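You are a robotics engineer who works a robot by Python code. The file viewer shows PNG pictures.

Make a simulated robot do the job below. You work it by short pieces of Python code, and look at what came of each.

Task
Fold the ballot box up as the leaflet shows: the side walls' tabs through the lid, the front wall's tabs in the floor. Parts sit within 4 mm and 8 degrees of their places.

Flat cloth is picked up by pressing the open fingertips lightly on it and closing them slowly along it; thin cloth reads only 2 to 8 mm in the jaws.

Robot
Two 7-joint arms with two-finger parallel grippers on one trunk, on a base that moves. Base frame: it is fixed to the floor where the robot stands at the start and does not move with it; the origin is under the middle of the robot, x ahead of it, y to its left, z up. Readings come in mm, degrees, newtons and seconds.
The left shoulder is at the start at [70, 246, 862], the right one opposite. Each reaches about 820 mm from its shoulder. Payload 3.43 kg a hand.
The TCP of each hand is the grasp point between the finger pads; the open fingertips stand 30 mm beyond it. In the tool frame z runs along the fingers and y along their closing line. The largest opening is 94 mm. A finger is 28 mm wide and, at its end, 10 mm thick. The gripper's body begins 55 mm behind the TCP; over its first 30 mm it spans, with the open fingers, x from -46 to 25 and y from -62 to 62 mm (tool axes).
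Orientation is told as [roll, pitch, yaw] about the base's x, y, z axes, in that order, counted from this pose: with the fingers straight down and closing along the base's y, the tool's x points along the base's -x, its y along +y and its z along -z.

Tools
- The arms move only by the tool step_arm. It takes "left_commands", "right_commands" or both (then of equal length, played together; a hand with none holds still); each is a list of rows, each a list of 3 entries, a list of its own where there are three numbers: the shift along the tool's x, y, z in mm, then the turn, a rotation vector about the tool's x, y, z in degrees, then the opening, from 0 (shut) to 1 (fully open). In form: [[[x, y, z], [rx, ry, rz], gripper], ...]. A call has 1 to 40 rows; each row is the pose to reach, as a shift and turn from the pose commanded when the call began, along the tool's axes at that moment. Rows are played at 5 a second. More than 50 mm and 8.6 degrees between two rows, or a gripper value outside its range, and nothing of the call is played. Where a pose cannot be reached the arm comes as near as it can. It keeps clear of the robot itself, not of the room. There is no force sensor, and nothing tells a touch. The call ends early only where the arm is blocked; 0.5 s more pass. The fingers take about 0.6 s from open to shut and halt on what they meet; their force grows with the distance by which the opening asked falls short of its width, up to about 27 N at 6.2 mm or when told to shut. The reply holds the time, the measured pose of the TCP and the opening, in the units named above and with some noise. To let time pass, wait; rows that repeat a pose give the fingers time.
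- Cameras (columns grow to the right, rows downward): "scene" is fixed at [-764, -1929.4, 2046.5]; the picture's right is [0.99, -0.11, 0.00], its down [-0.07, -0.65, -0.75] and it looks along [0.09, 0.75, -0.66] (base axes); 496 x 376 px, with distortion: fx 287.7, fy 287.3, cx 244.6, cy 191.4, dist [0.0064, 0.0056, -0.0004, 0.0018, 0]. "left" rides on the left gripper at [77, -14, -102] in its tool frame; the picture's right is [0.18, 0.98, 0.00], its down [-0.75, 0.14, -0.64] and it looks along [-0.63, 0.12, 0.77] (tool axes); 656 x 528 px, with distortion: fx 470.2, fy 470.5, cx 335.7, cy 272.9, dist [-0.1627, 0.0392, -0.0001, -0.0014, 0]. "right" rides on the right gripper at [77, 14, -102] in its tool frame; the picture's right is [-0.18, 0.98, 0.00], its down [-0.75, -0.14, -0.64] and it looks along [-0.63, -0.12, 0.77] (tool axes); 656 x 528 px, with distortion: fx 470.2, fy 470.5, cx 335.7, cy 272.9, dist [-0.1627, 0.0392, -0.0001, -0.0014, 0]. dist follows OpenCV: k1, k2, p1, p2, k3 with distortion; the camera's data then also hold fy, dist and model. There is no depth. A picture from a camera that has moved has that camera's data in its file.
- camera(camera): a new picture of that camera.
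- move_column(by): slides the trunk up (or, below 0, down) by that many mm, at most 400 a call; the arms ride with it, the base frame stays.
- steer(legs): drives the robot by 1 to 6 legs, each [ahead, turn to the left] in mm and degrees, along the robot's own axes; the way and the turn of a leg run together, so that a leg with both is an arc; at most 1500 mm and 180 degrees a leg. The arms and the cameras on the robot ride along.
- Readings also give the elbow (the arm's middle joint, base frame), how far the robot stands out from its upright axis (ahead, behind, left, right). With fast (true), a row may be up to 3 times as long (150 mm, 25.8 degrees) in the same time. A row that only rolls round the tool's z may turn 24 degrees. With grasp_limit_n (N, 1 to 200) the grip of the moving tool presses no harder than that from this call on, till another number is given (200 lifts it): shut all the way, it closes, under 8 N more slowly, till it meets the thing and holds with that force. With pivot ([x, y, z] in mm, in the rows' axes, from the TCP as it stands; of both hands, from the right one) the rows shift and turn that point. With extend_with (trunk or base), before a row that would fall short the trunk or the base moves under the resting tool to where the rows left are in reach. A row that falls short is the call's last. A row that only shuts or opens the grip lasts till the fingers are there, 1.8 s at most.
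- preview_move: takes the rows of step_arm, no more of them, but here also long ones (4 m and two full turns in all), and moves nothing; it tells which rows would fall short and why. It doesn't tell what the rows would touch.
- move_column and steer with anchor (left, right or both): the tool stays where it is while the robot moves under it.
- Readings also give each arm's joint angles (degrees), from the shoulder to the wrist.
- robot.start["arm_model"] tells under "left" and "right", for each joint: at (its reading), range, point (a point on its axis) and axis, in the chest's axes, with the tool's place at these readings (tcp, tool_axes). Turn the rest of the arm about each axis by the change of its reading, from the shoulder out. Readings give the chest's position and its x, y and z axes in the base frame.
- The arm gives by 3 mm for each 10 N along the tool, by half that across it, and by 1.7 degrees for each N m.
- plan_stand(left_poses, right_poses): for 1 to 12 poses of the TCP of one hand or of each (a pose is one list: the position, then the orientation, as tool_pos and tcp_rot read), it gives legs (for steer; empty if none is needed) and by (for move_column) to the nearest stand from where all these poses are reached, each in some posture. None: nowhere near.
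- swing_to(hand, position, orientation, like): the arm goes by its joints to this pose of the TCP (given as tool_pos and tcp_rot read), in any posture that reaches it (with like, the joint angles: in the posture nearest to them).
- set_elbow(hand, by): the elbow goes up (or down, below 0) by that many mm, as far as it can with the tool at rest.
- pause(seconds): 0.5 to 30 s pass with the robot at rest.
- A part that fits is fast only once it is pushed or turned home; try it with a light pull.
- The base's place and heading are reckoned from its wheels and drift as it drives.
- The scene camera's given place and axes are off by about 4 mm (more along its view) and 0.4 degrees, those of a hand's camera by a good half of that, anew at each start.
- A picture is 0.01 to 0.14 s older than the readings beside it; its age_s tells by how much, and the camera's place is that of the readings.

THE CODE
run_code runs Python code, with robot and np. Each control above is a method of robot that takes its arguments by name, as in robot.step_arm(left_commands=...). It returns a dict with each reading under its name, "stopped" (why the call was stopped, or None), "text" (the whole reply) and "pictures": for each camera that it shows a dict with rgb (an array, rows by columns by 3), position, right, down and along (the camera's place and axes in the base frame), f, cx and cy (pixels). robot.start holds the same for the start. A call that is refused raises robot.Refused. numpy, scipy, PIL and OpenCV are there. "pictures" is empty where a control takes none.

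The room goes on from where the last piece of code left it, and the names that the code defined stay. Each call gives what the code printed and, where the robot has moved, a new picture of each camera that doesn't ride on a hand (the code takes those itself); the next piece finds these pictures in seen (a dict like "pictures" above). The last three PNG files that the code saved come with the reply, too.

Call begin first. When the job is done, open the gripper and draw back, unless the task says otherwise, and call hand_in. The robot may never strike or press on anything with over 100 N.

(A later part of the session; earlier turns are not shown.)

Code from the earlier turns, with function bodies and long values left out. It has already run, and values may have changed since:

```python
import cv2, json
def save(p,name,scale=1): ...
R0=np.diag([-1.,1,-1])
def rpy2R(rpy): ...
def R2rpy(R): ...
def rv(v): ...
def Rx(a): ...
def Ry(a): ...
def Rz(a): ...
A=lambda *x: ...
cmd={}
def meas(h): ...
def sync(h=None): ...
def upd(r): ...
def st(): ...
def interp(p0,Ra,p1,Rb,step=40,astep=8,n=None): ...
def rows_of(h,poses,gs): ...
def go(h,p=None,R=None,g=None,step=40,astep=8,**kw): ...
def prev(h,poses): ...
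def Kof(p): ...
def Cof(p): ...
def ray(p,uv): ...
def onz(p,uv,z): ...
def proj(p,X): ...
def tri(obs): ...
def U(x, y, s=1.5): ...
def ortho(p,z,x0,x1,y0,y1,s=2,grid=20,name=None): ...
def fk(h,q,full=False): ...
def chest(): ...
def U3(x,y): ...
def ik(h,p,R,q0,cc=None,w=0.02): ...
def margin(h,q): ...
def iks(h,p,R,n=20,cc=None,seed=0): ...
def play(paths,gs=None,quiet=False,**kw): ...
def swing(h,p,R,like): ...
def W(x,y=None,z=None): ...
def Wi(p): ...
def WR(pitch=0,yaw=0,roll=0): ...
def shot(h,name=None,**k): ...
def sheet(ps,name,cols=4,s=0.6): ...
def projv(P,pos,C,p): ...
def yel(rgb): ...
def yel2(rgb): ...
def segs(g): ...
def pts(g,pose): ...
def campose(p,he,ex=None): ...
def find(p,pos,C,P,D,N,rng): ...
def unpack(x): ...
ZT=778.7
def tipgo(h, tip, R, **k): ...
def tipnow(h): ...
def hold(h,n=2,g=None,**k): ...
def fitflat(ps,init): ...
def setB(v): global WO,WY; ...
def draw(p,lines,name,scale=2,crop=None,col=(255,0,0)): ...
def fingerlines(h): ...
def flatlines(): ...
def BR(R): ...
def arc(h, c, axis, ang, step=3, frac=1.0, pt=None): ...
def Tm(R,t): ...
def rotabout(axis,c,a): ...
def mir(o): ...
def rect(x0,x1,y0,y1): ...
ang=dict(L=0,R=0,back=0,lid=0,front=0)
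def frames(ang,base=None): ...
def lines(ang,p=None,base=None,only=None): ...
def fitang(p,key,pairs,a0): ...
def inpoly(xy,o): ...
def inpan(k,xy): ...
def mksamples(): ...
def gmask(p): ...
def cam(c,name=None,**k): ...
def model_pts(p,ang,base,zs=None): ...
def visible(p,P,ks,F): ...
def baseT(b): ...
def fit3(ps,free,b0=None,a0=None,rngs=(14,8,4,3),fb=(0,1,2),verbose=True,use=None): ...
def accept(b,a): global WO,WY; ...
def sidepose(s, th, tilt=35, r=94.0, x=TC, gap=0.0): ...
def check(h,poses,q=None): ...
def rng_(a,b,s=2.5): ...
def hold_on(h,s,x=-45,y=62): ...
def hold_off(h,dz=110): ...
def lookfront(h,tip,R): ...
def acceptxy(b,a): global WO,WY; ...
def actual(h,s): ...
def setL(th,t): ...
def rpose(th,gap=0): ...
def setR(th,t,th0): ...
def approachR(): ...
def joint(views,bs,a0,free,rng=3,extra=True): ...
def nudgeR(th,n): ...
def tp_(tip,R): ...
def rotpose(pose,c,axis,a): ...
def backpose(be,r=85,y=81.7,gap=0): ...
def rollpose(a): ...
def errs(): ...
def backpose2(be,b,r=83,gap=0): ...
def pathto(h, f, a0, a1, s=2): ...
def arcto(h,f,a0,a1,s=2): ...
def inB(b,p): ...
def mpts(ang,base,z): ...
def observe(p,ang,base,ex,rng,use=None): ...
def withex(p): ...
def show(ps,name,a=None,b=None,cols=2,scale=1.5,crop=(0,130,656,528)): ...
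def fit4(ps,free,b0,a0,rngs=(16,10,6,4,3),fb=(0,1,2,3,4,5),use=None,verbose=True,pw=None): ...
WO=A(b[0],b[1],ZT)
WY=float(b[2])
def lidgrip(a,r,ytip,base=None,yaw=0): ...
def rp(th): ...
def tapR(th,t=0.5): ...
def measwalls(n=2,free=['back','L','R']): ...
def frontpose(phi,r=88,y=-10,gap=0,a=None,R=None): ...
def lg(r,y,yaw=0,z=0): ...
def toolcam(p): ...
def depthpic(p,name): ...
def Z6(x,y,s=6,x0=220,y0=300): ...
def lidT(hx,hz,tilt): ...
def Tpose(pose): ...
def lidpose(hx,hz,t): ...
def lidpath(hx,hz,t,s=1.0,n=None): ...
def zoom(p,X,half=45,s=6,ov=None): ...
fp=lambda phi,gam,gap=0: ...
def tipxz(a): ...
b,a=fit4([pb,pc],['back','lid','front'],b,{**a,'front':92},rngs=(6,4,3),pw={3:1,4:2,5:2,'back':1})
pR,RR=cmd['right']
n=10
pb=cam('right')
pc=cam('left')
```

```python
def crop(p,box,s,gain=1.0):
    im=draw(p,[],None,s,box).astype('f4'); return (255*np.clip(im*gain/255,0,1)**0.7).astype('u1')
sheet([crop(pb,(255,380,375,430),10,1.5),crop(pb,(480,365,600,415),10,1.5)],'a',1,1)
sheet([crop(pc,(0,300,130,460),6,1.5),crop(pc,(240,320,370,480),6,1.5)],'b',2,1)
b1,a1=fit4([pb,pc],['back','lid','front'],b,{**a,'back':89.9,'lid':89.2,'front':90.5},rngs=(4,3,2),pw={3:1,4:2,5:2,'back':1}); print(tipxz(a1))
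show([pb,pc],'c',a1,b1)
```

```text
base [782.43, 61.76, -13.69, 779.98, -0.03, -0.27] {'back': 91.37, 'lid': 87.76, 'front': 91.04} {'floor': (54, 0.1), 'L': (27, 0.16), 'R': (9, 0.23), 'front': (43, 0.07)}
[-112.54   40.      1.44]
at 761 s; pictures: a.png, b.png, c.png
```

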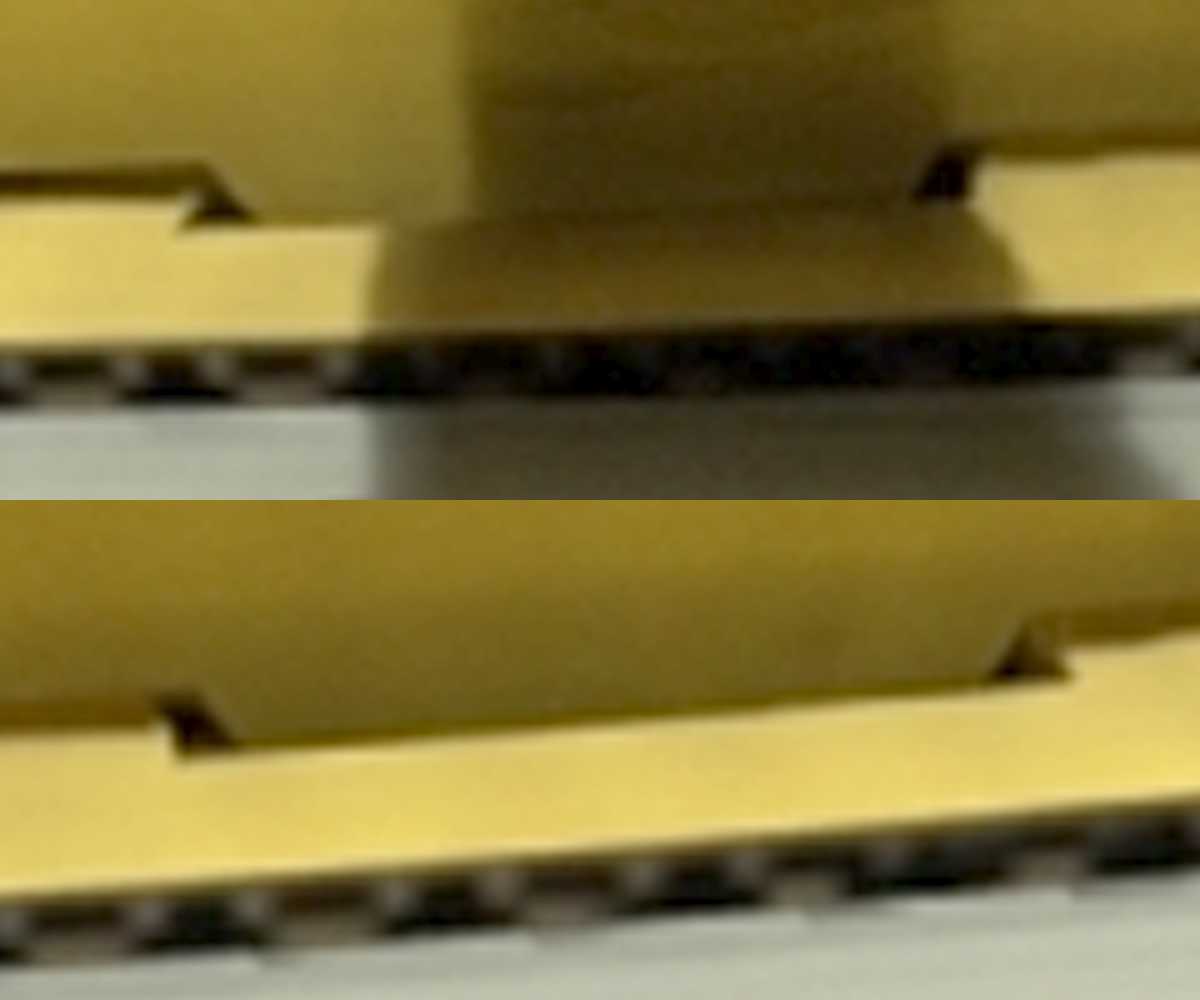

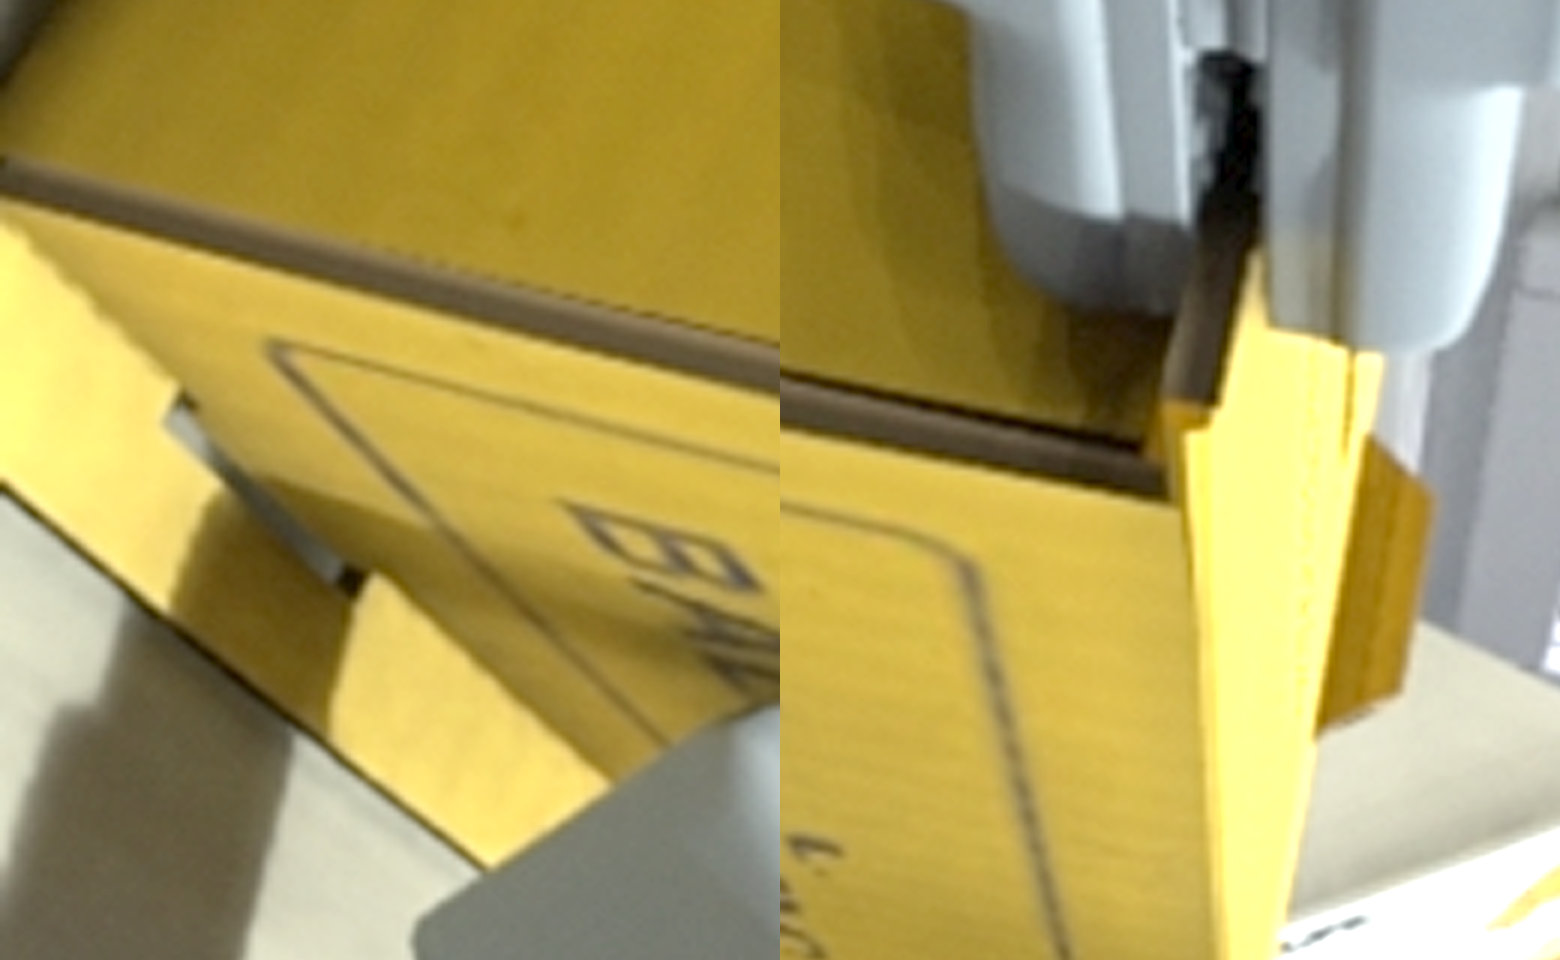

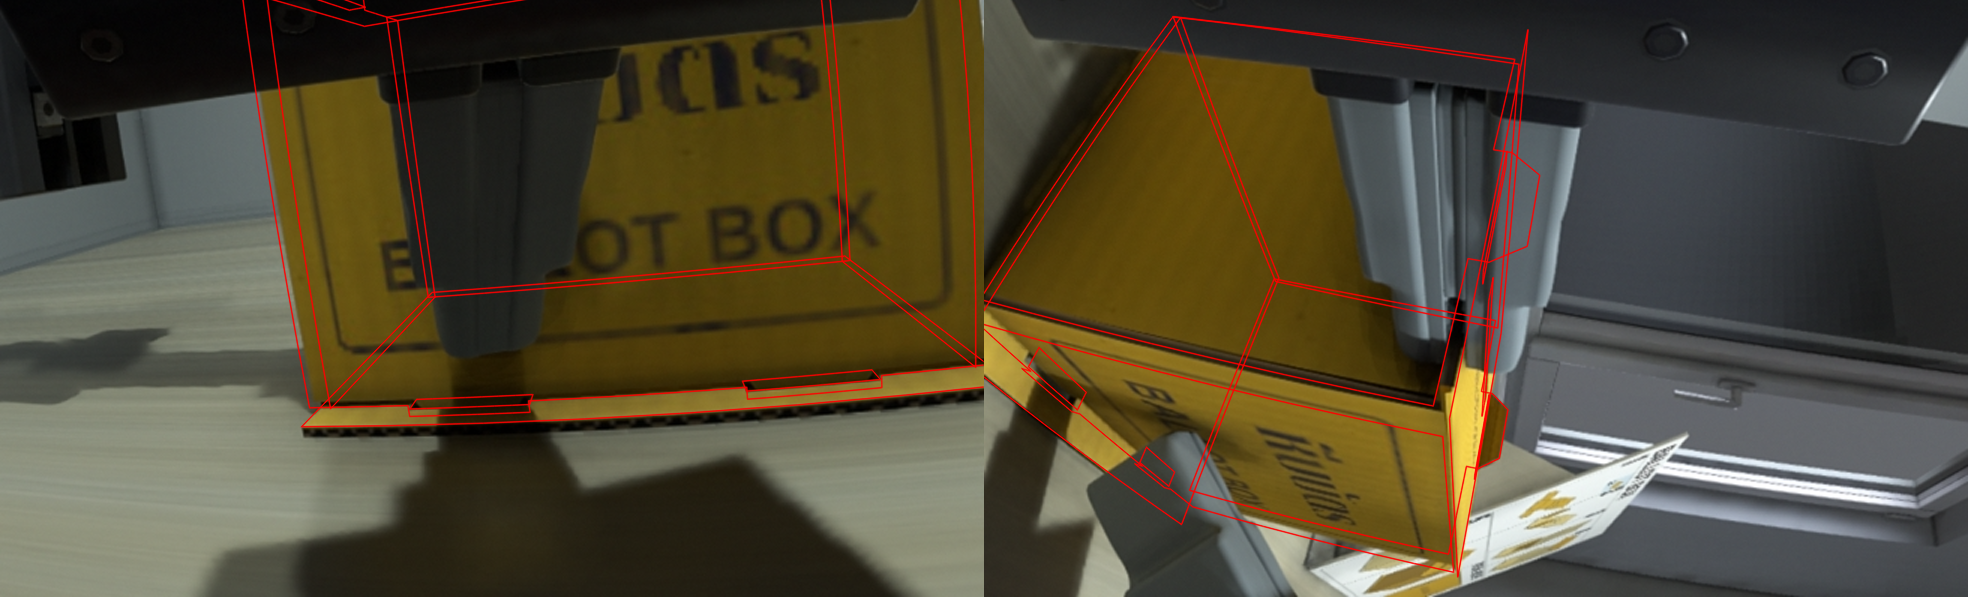

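```python
go('right',cmd['right'][0]+Rz(WY)@A(-8,0,1),step=0.7); hold('right',3); errs()
pb=cam('right'); pc=cam('left')
sheet([pb,pc],'a',2,1.5)
sheet([crop(pc,(0,300,130,460),6,1.5),crop(pc,(240,320,370,480),6,1.5)],'b',2,1)
```

```text
right at [642.6 122.6 832.9] [  0.3 -44.8   5.2] err [-1.1  0.9 -1. ] [0.2 0.2 0.1] w 0.0
left err [ 1.5 -0.5  2.9] [-0.39  0.1   0.12] 2.3
right err [-1.5  0.6 -1.1] [0.13 0.26 0.14] 0.0
at 764 s; pictures: scene, a.png, b.png
```

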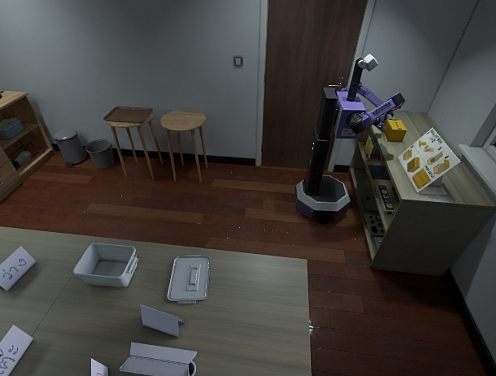

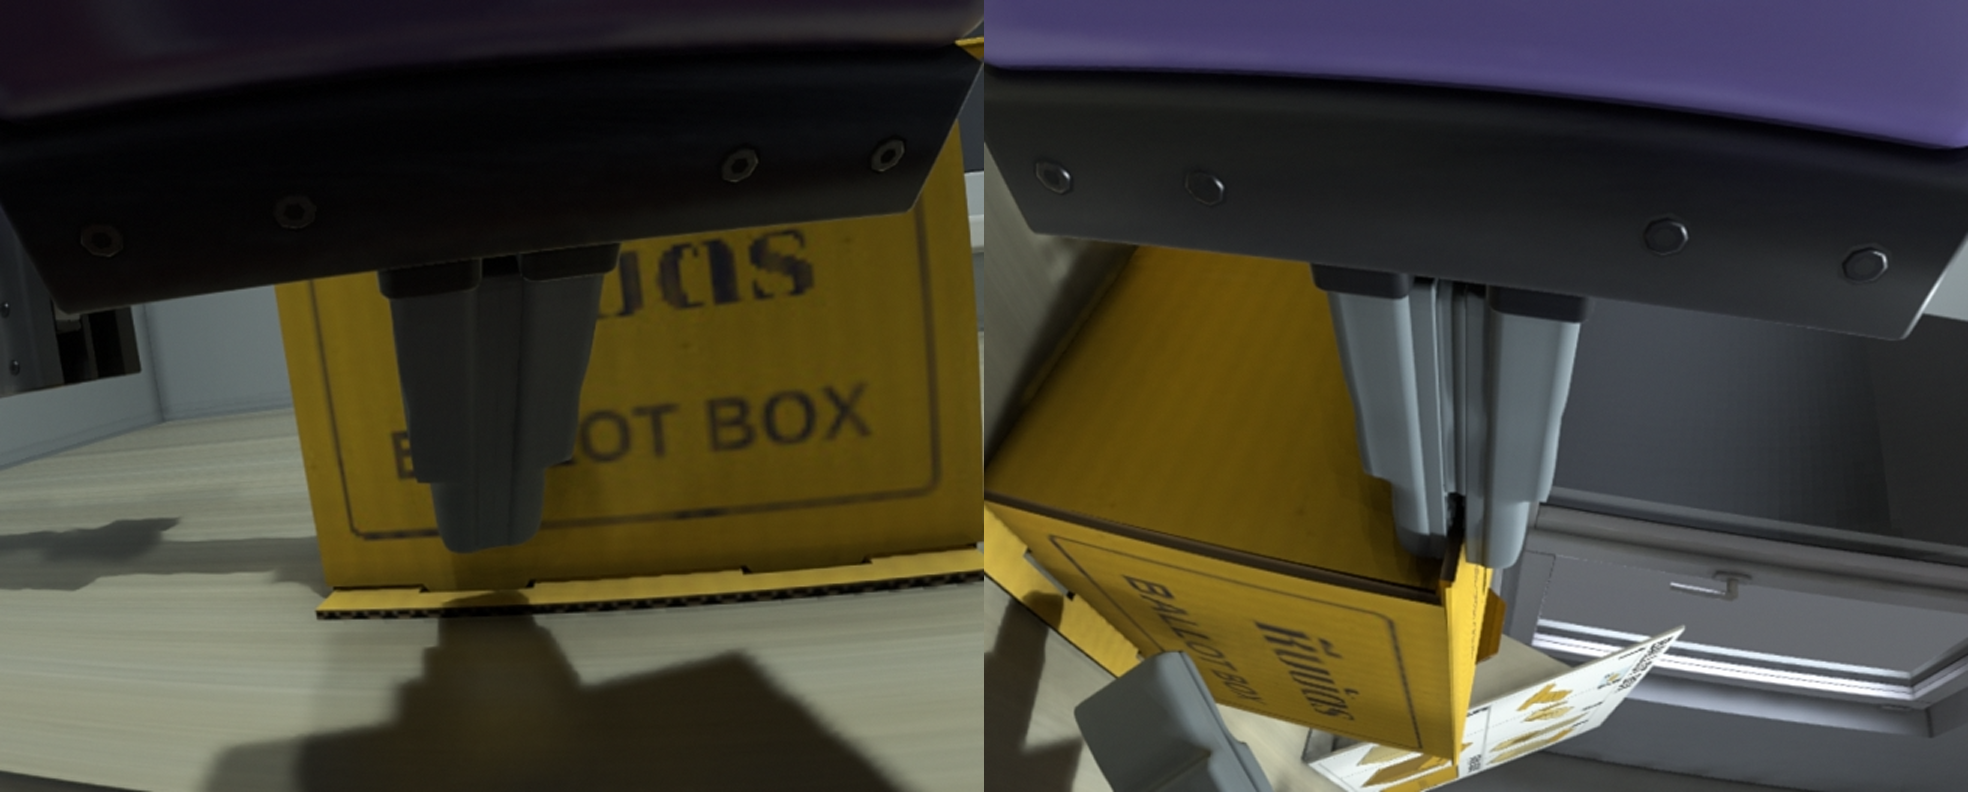

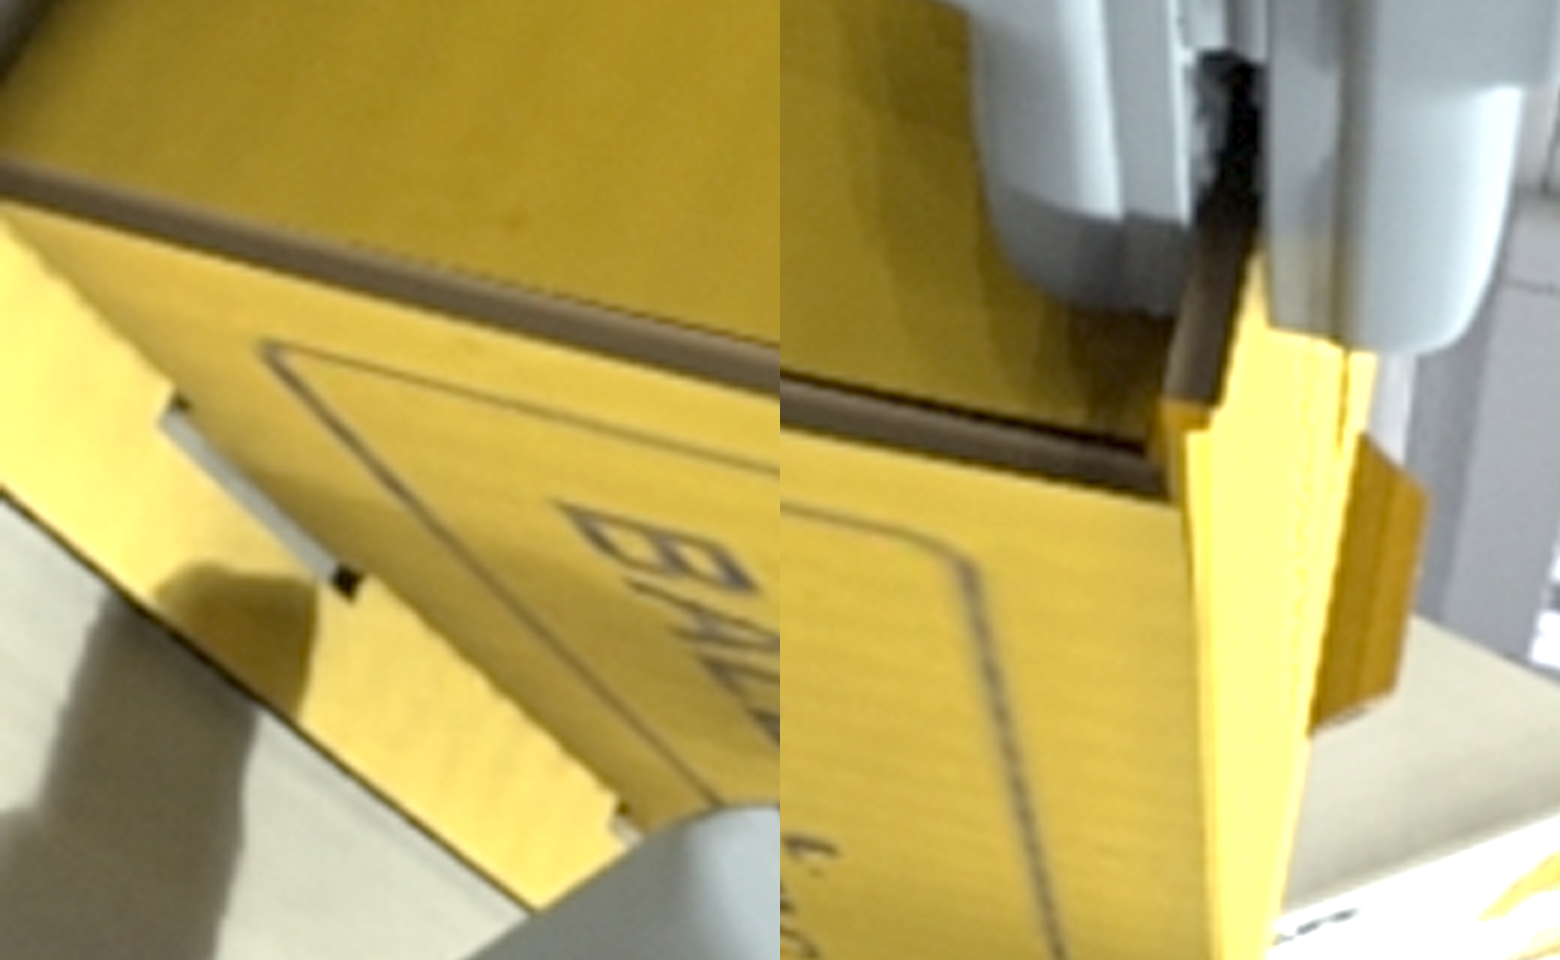

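```python
WO=A(780.3,61.6,ZT); WY=-14.2
go('right',cmd['right'][0]+Rz(WY)@A(-30,0,20),step=12,quiet=True)
go('right',cmd['right'][0]+Rz(WY)@A(-10,-20,120),step=25,quiet=True)
Rv=WR(0,0)
tipgo('right',(-130,-5,165),Rv,quiet=True,step=25,astep=6)
tipgo('right',(-88,-5,135),Rv,quiet=True,step=15); tipgo('right',(-88,-5,123),Rv,quiet=True,step=5)
for z in (120,118,116,114,113):
    tipgo('right',(-88,-5,z),Rv,quiet=True); print(z,np.round(tipnow('right'),1),np.round(meas('left')[0]-cmd['left'][0],1))
pc=cam('left'); pb=cam('right'); sheet([pb,pc],'a',2,1.5)
sheet([crop(pc,(0,300,130,460),6,1.5),crop(pc,(240,320,370,480),6,1.5)],'b',2,1)
```

```text
120 [-89.9  -3.6 120.9] [ 1.4 -0.9  2.5]
118 [-89.8  -3.3 117.8] [ 1.4 -0.9  2.5]
116 [-90.   -3.8 117.4] [ 1.1 -1.3  2.6]
right at [692.5  79.8 926. ] [  0.2   0.3 -14. ] err [-1.3  1.5  3.3] [0.3 0.2 0.2] w 0.0
114 [-89.7  -3.8 117.3] [ 1.2 -1.2  2.5]
right at [692.9  78.8 926.2] [  0.2   0.3 -14. ] err [-0.9  0.5  4.5] [0.3 0.2 0.2] w 0.0
113 [-89.1  -4.7 117.5] [ 0.  -0.4  1.5]
at 775 s; pictures: scene, a.png, b.png
```

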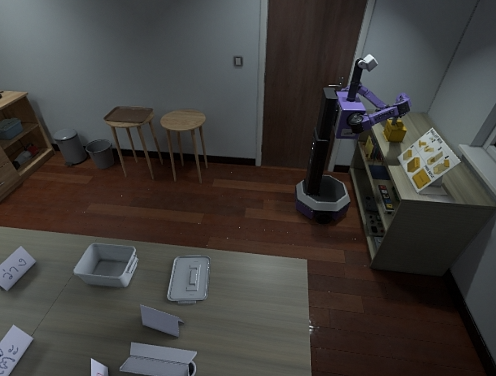

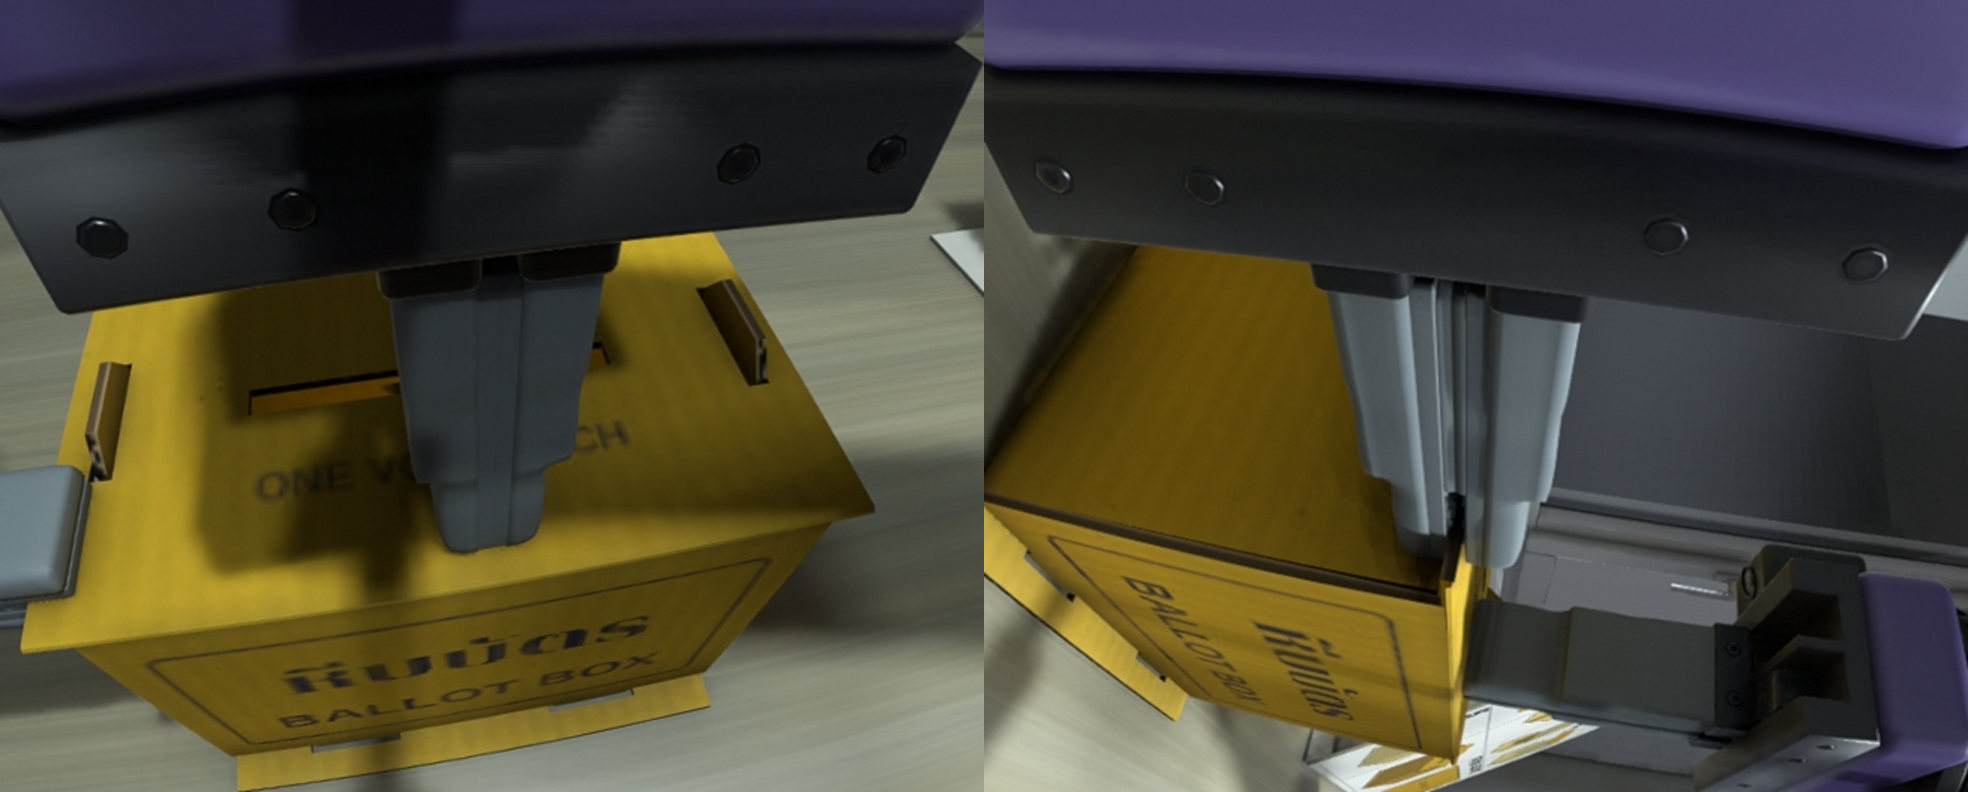

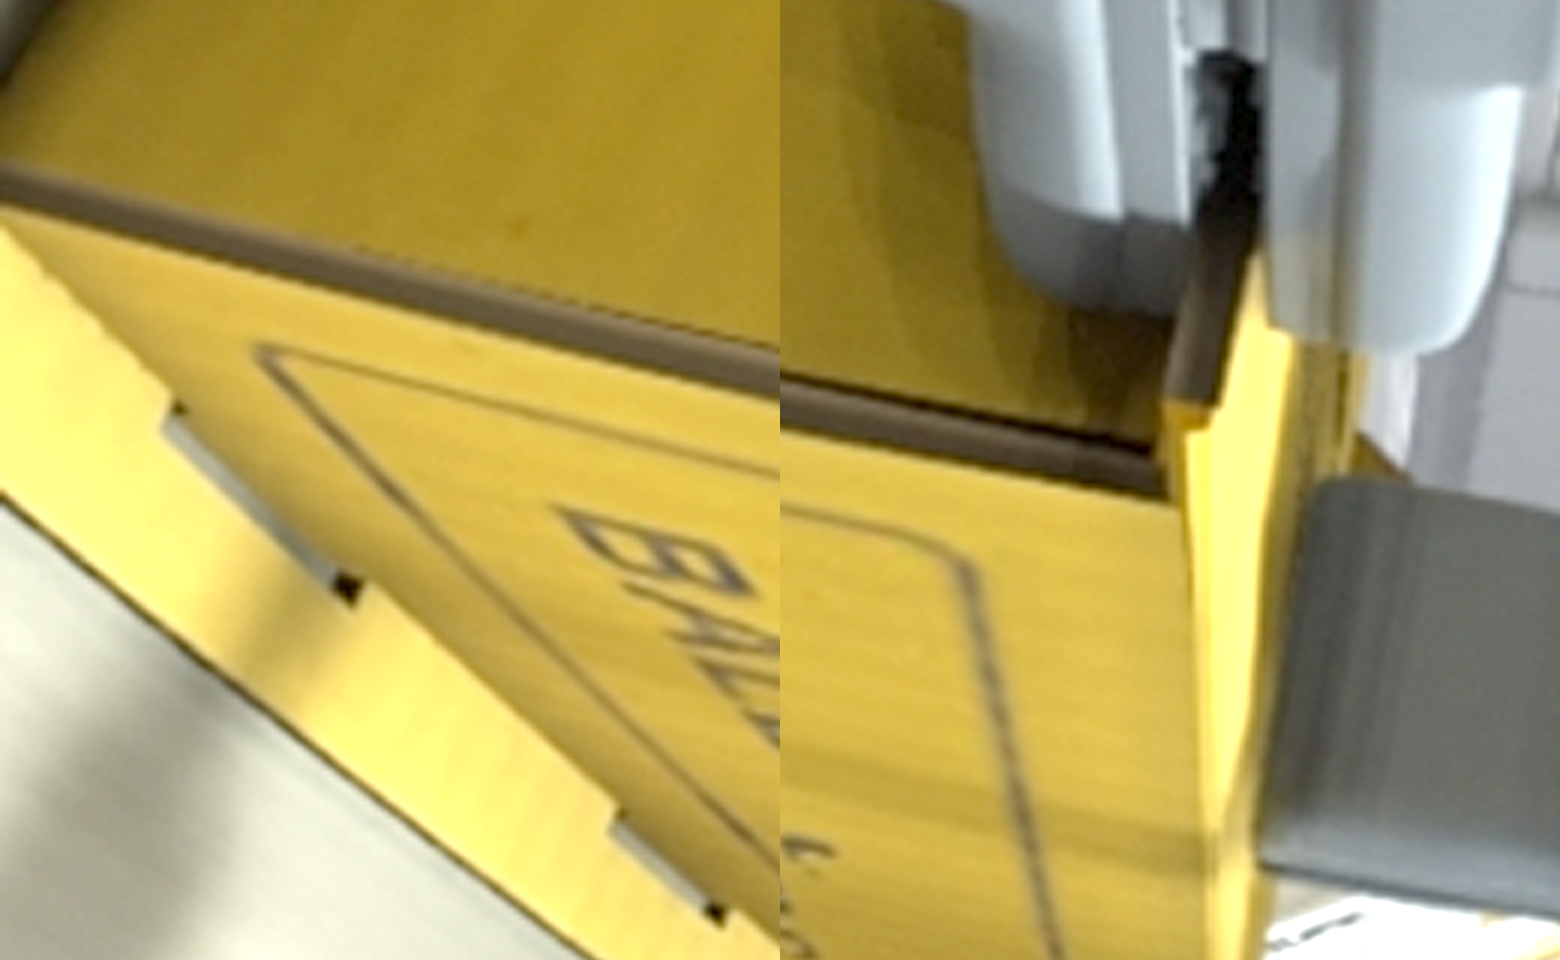

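```python
upd(robot.pause(seconds=15))
go('left',cmd['left'][0]+A(0,0,1.2),quiet=True)
hold('left',5,g=0.25)
go('left',cmd['left'][0]+Rz(WY)@A(0,40,0),step=8,quiet=True); hold('left',3,g=1.0)
go('left',cmd['left'][0]+Rz(WY)@A(15,5,-15),step=8,quiet=True); hold('left',2)
pc0=cam('left')
tipgo('right',(-88,-5,122),Rv,step=0.5); hold('right',5); print(tipnow('right'))
pc1=cam('left'); upd(robot.pause(seconds=10)); pc2=cam('left')
sheet([pc0,pc1,pc2,cam('right')],'a',2,1.4)
```

```text
right at [693.7  80.2 930.4] [  0.1   0.4 -14.1] err [-0.1  1.9 -0.3] [0.2 0.4 0.1] w 0.0
[-88.77518365  -2.96568719 121.60077677]
at 811 s; pictures: scene, a.png
```

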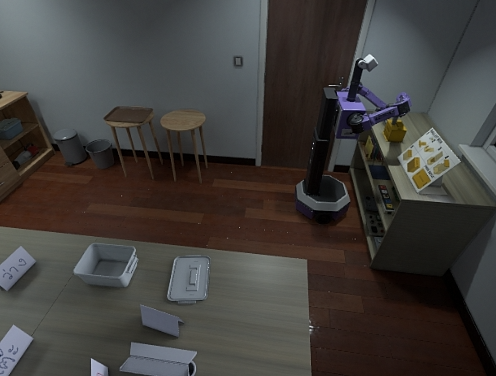

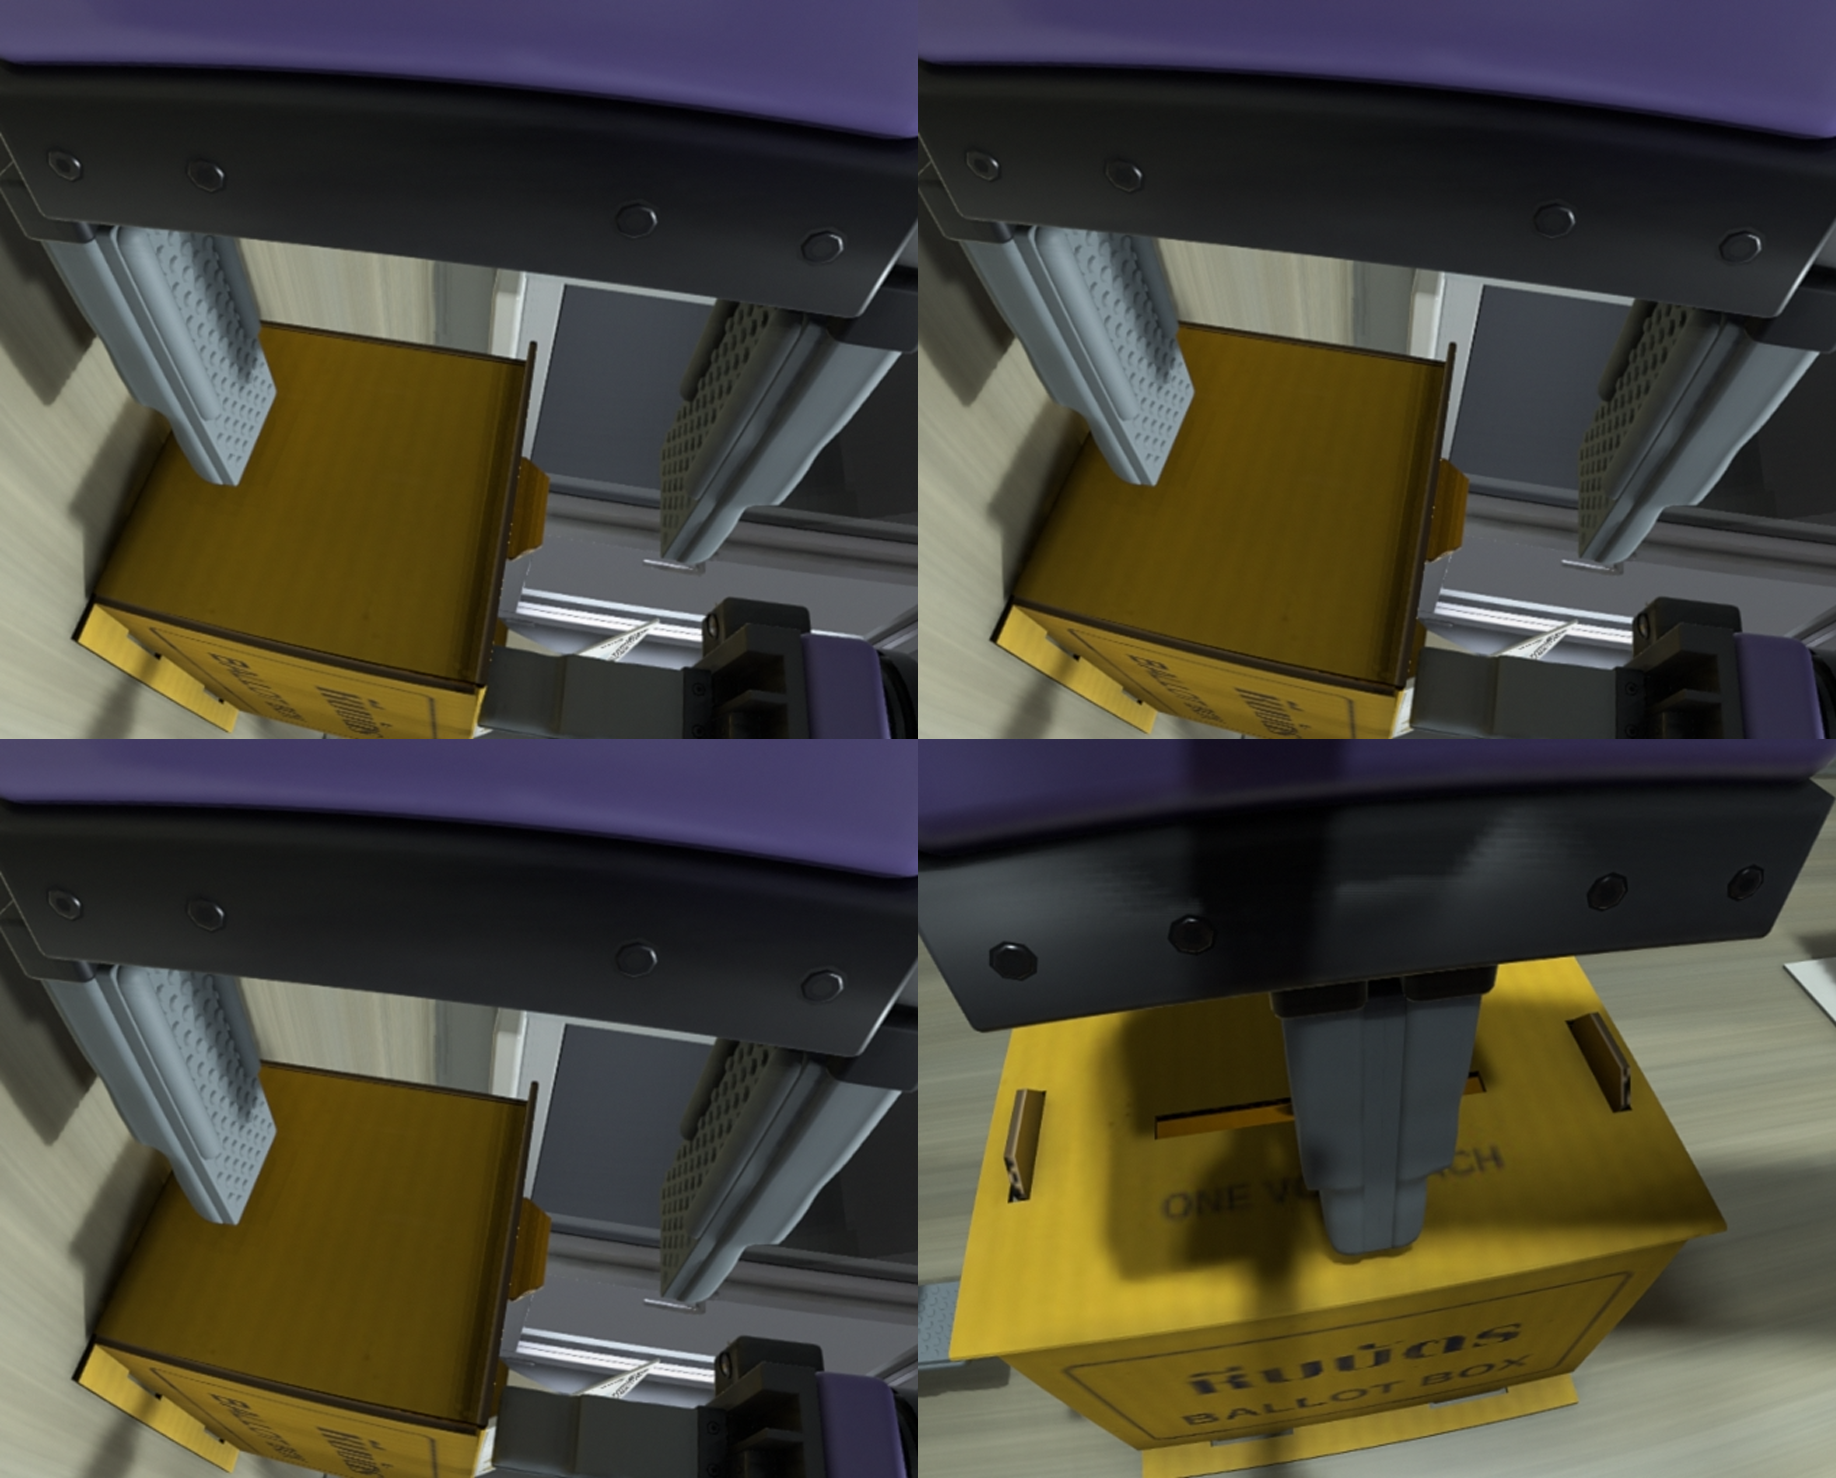

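```python
tipgo('right',(-88,-5,150),Rv,step=8,quiet=True); tipgo('right',(-110,-30,200),Rv,g=1.0,quiet=True)
upd(robot.pause(seconds=30)); upd(robot.pause(seconds=30))
pc3=cam('left')
d=np.abs(cv2.GaussianBlur(pc3['rgb'].astype('f4'),(0,0),1)-cv2.GaussianBlur(pc2['rgb'].astype('f4'),(0,0),1))
vs=[pc3]
for tip,R in [((-110,-20,205),WR(0,0)),((-200,-10,120),WR(-35,12)),((-150,-130,150),WR(-12,50)),((-60,-170,150),BR(Rx(12)@Rz(85)@R0))]:
    tipgo('right',tip,R,quiet=True,step=30); hold('right',2); vs.append(cam('right'))
a0=dict(L=90,R=90,back=90,lid=90,front=90)
b,a=fit4(vs,[],A(WO[0],WO[1],WY,ZT,0,0),a0,rngs=(10,6,4),fb=(0,1,2,3))
b,a=fit4(vs,['back','lid','front','L','R'],b,a0,rngs=(4,3,2),fb=(0,1,2,3)); print(tipxz(a))
show(vs,'a',a,b,cols=3,scale=1); sheet(vs[1:],'b',2,1.4)
```

```text
base [780.59, 62.37, -14.33, 779.56, 0.0, 0.0] {} {'floor': (243, 0.15), 'L': (80, 0.36), 'R': (138, 0.5), 'back': (74, 0.51), 'lid': (284, 0.18), 'front': (171, 0.42)}
base [780.75, 62.09, -14.33, 779.63, 0.0, 0.0] {'back': 90.23, 'lid': 89.63, 'front': 90.66, 'L': 89.84, 'R': 89.6} {'floor': (242, 0.13), 'L': (66, 0.22), 'R': (136, 0.17), 'back': (70, 0.23), 'lid': (277, 0.17), 'front': (164, 0.23)}
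[-1.096e+02  4.000e+01  6.000e-02]
at 881 s; pictures: scene, a.png, b.png
```

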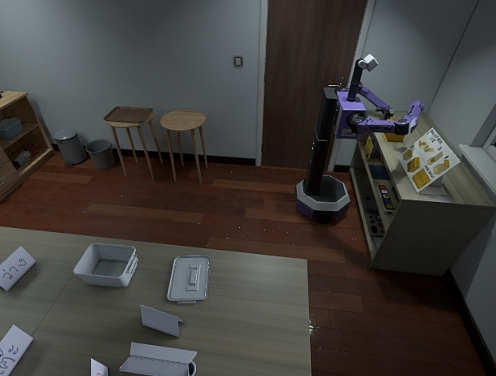

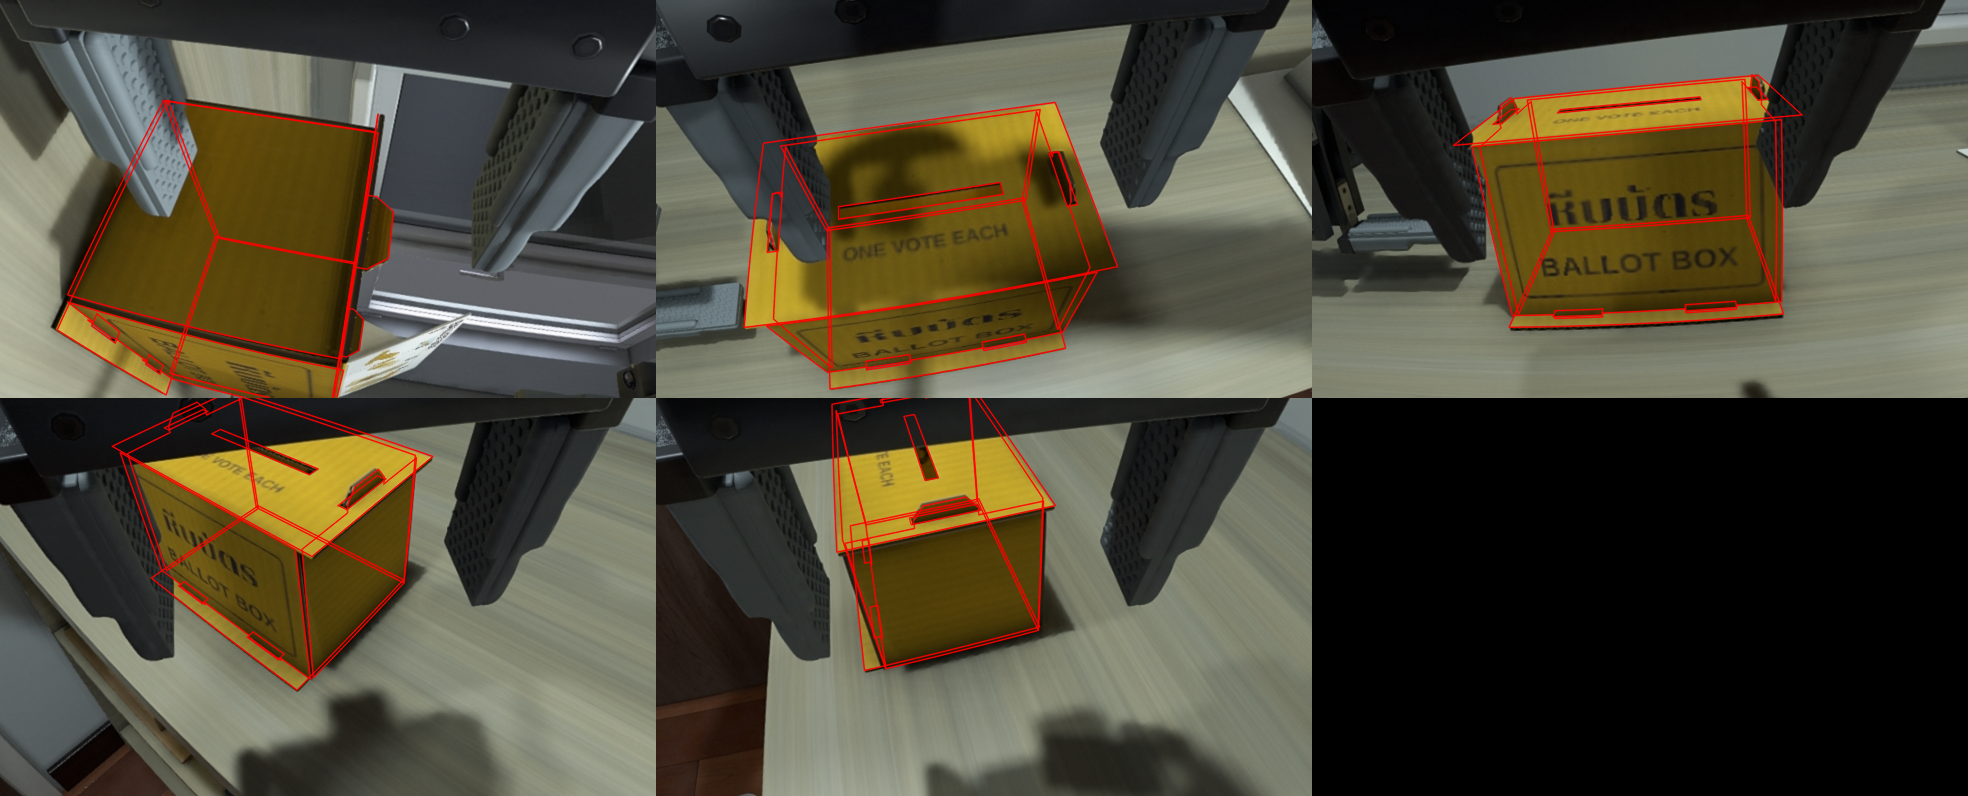

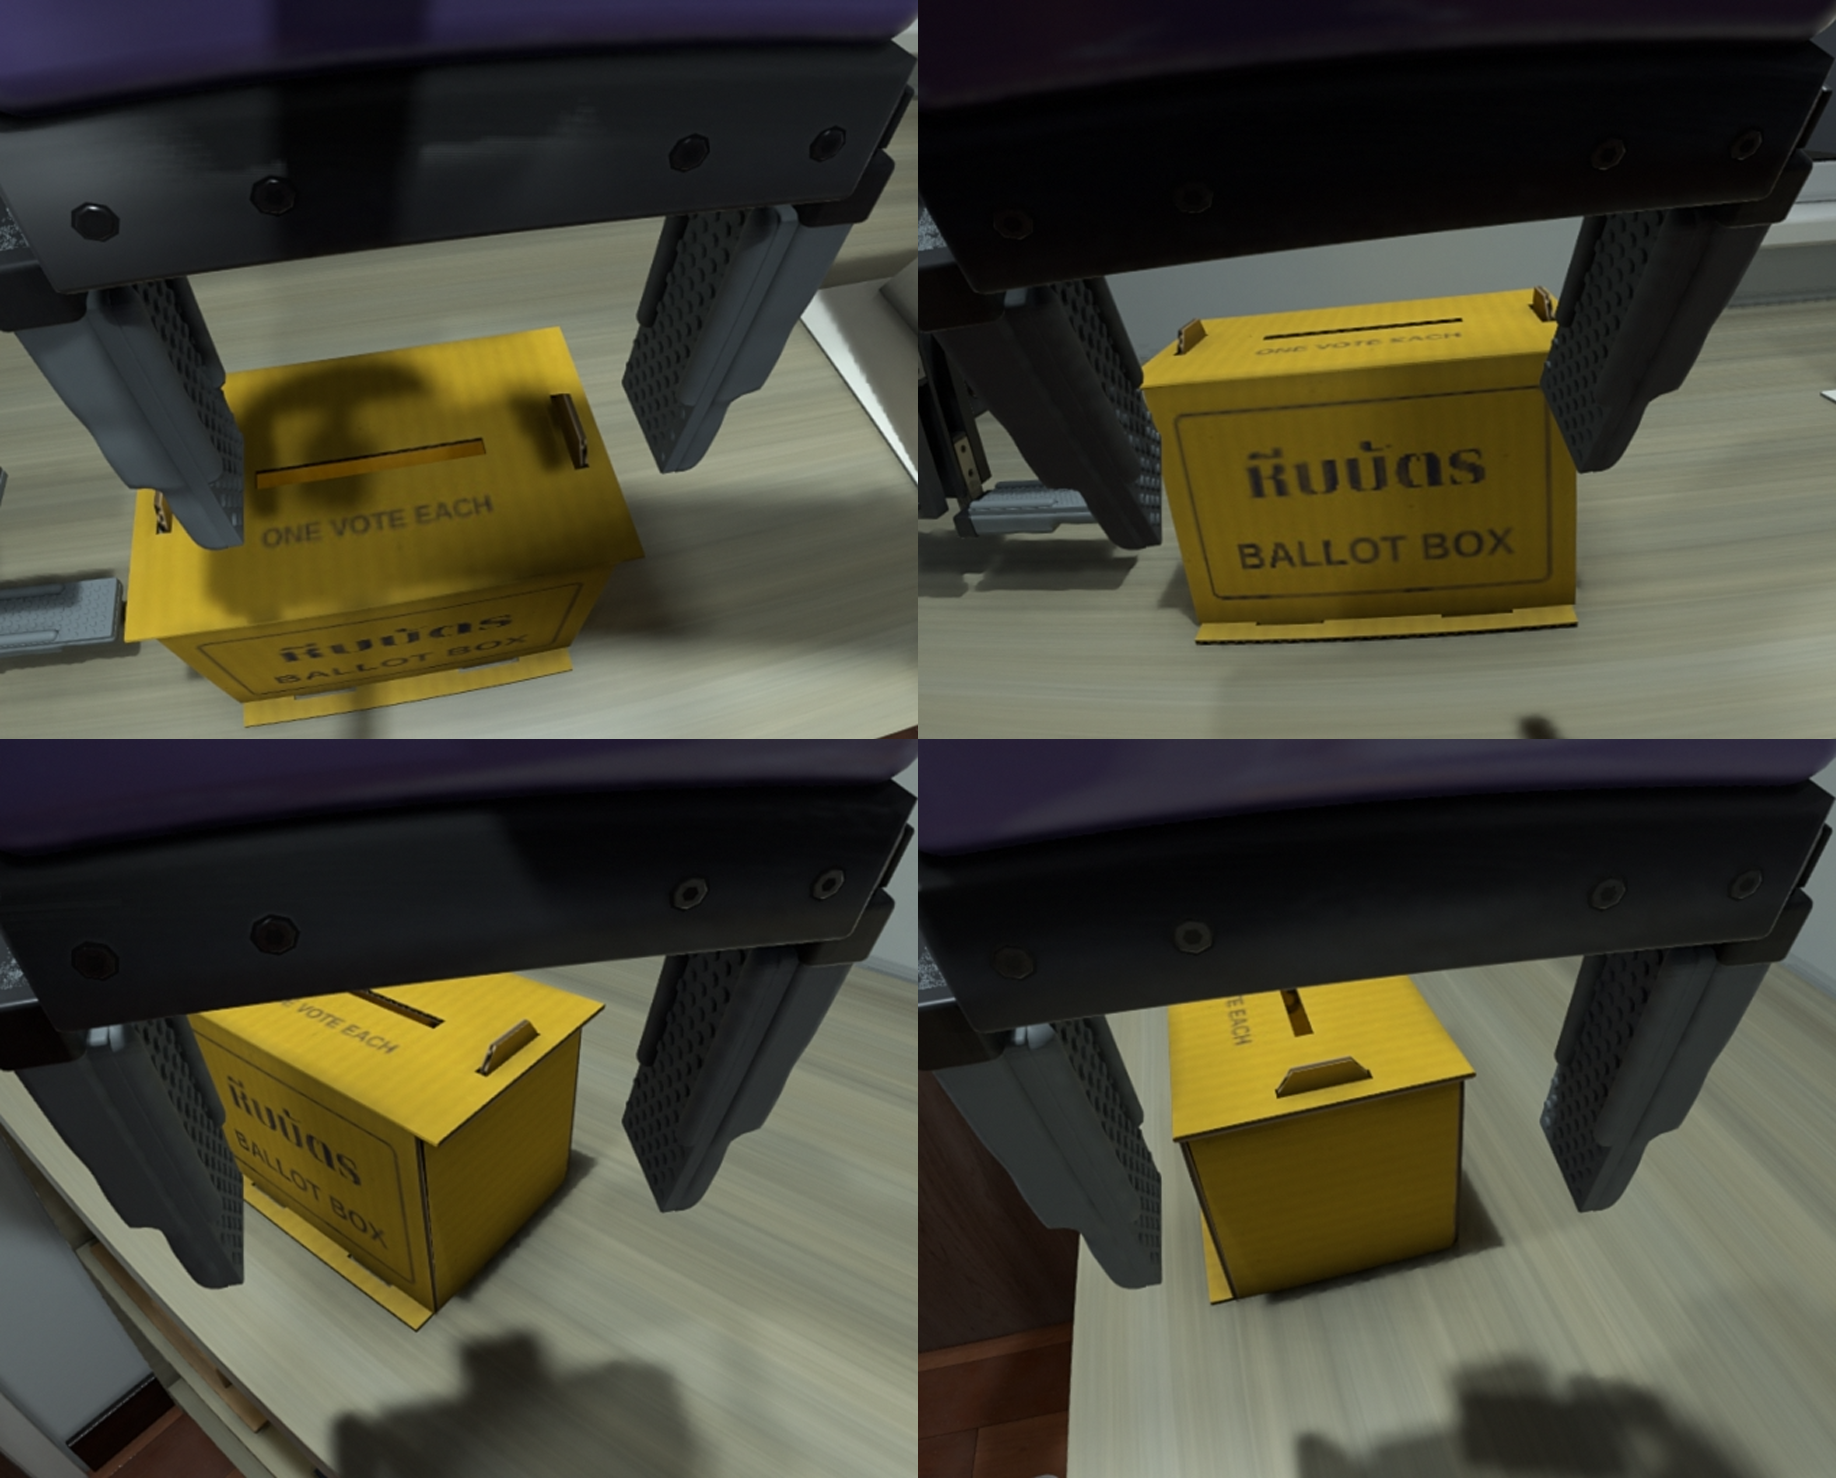

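```python
acceptxy(b,a); bfin=b.copy()
tipgo('right',(-140,-150,230),WR(-10,30),quiet=True)
go('left',cmd['left'][0]+Rz(WY)@A(0,25,40),step=20,quiet=True)
Rq=Rx(-45)@Rz(-90)@R0
def pushpose(o,yaw,gap=0):
    R=Rz(yaw)@Rq; c=A(o[0],o[1],ZT)+Rz(yaw)@A(-57,81.6+gap,34); return c-R@A(-14,0,31),R
o0=A(b[0],b[1]); o1=A(779.0,10.0)
S=pushpose(o0,WY,35)
path=interp(*cmd['left'],S[0]+A(0,0,95),S[1],20,6); path+=interp(*path[-1],*S,20); path+=interp(*S,*pushpose(o0,WY,5),8)
print(prev('left',path[:40])); check('left',path[::5]+[pushpose(o1,-10.24)])
```

```text
every row is in reach
[-71. 180. 140.] [100.  68.  57.  86.  37. -96.   0.] err 0.0 mar 58 elb [ 524.  549. 1059.]
[-67. 170. 141.] [103.  64.  59.  84.  24. -97. -16.] err 0.0 mar 60 elb [ 537.  537. 1070.]
[-62. 160. 141.] [106.  64.  63.  88.   7. -92. -33.] err 0.0 mar 56 elb [ 537.  536. 1081.]
[-58. 150. 141.] [109.  66.  66.  97. -13. -81. -50.] err 0.0 mar 47 elb [ 527.  544. 1087.]
[-57. 148.  65.] [101.  65.  64.  97. -21. -70. -63.] err 0.0 mar 47 elb [ 534.  541. 1068.]
[-57. 118.  46.] [ 99.  62.  64.  98. -24. -64. -63.] err 0.0 mar 46 elb [ 546.  529. 1064.]
[-54.  58.  46.] [100.  56.  63. 103. -30. -52. -56.] err 0.0 mar 41 elb [ 566.  508. 1071.]
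at 884 s; pictures: scene
```

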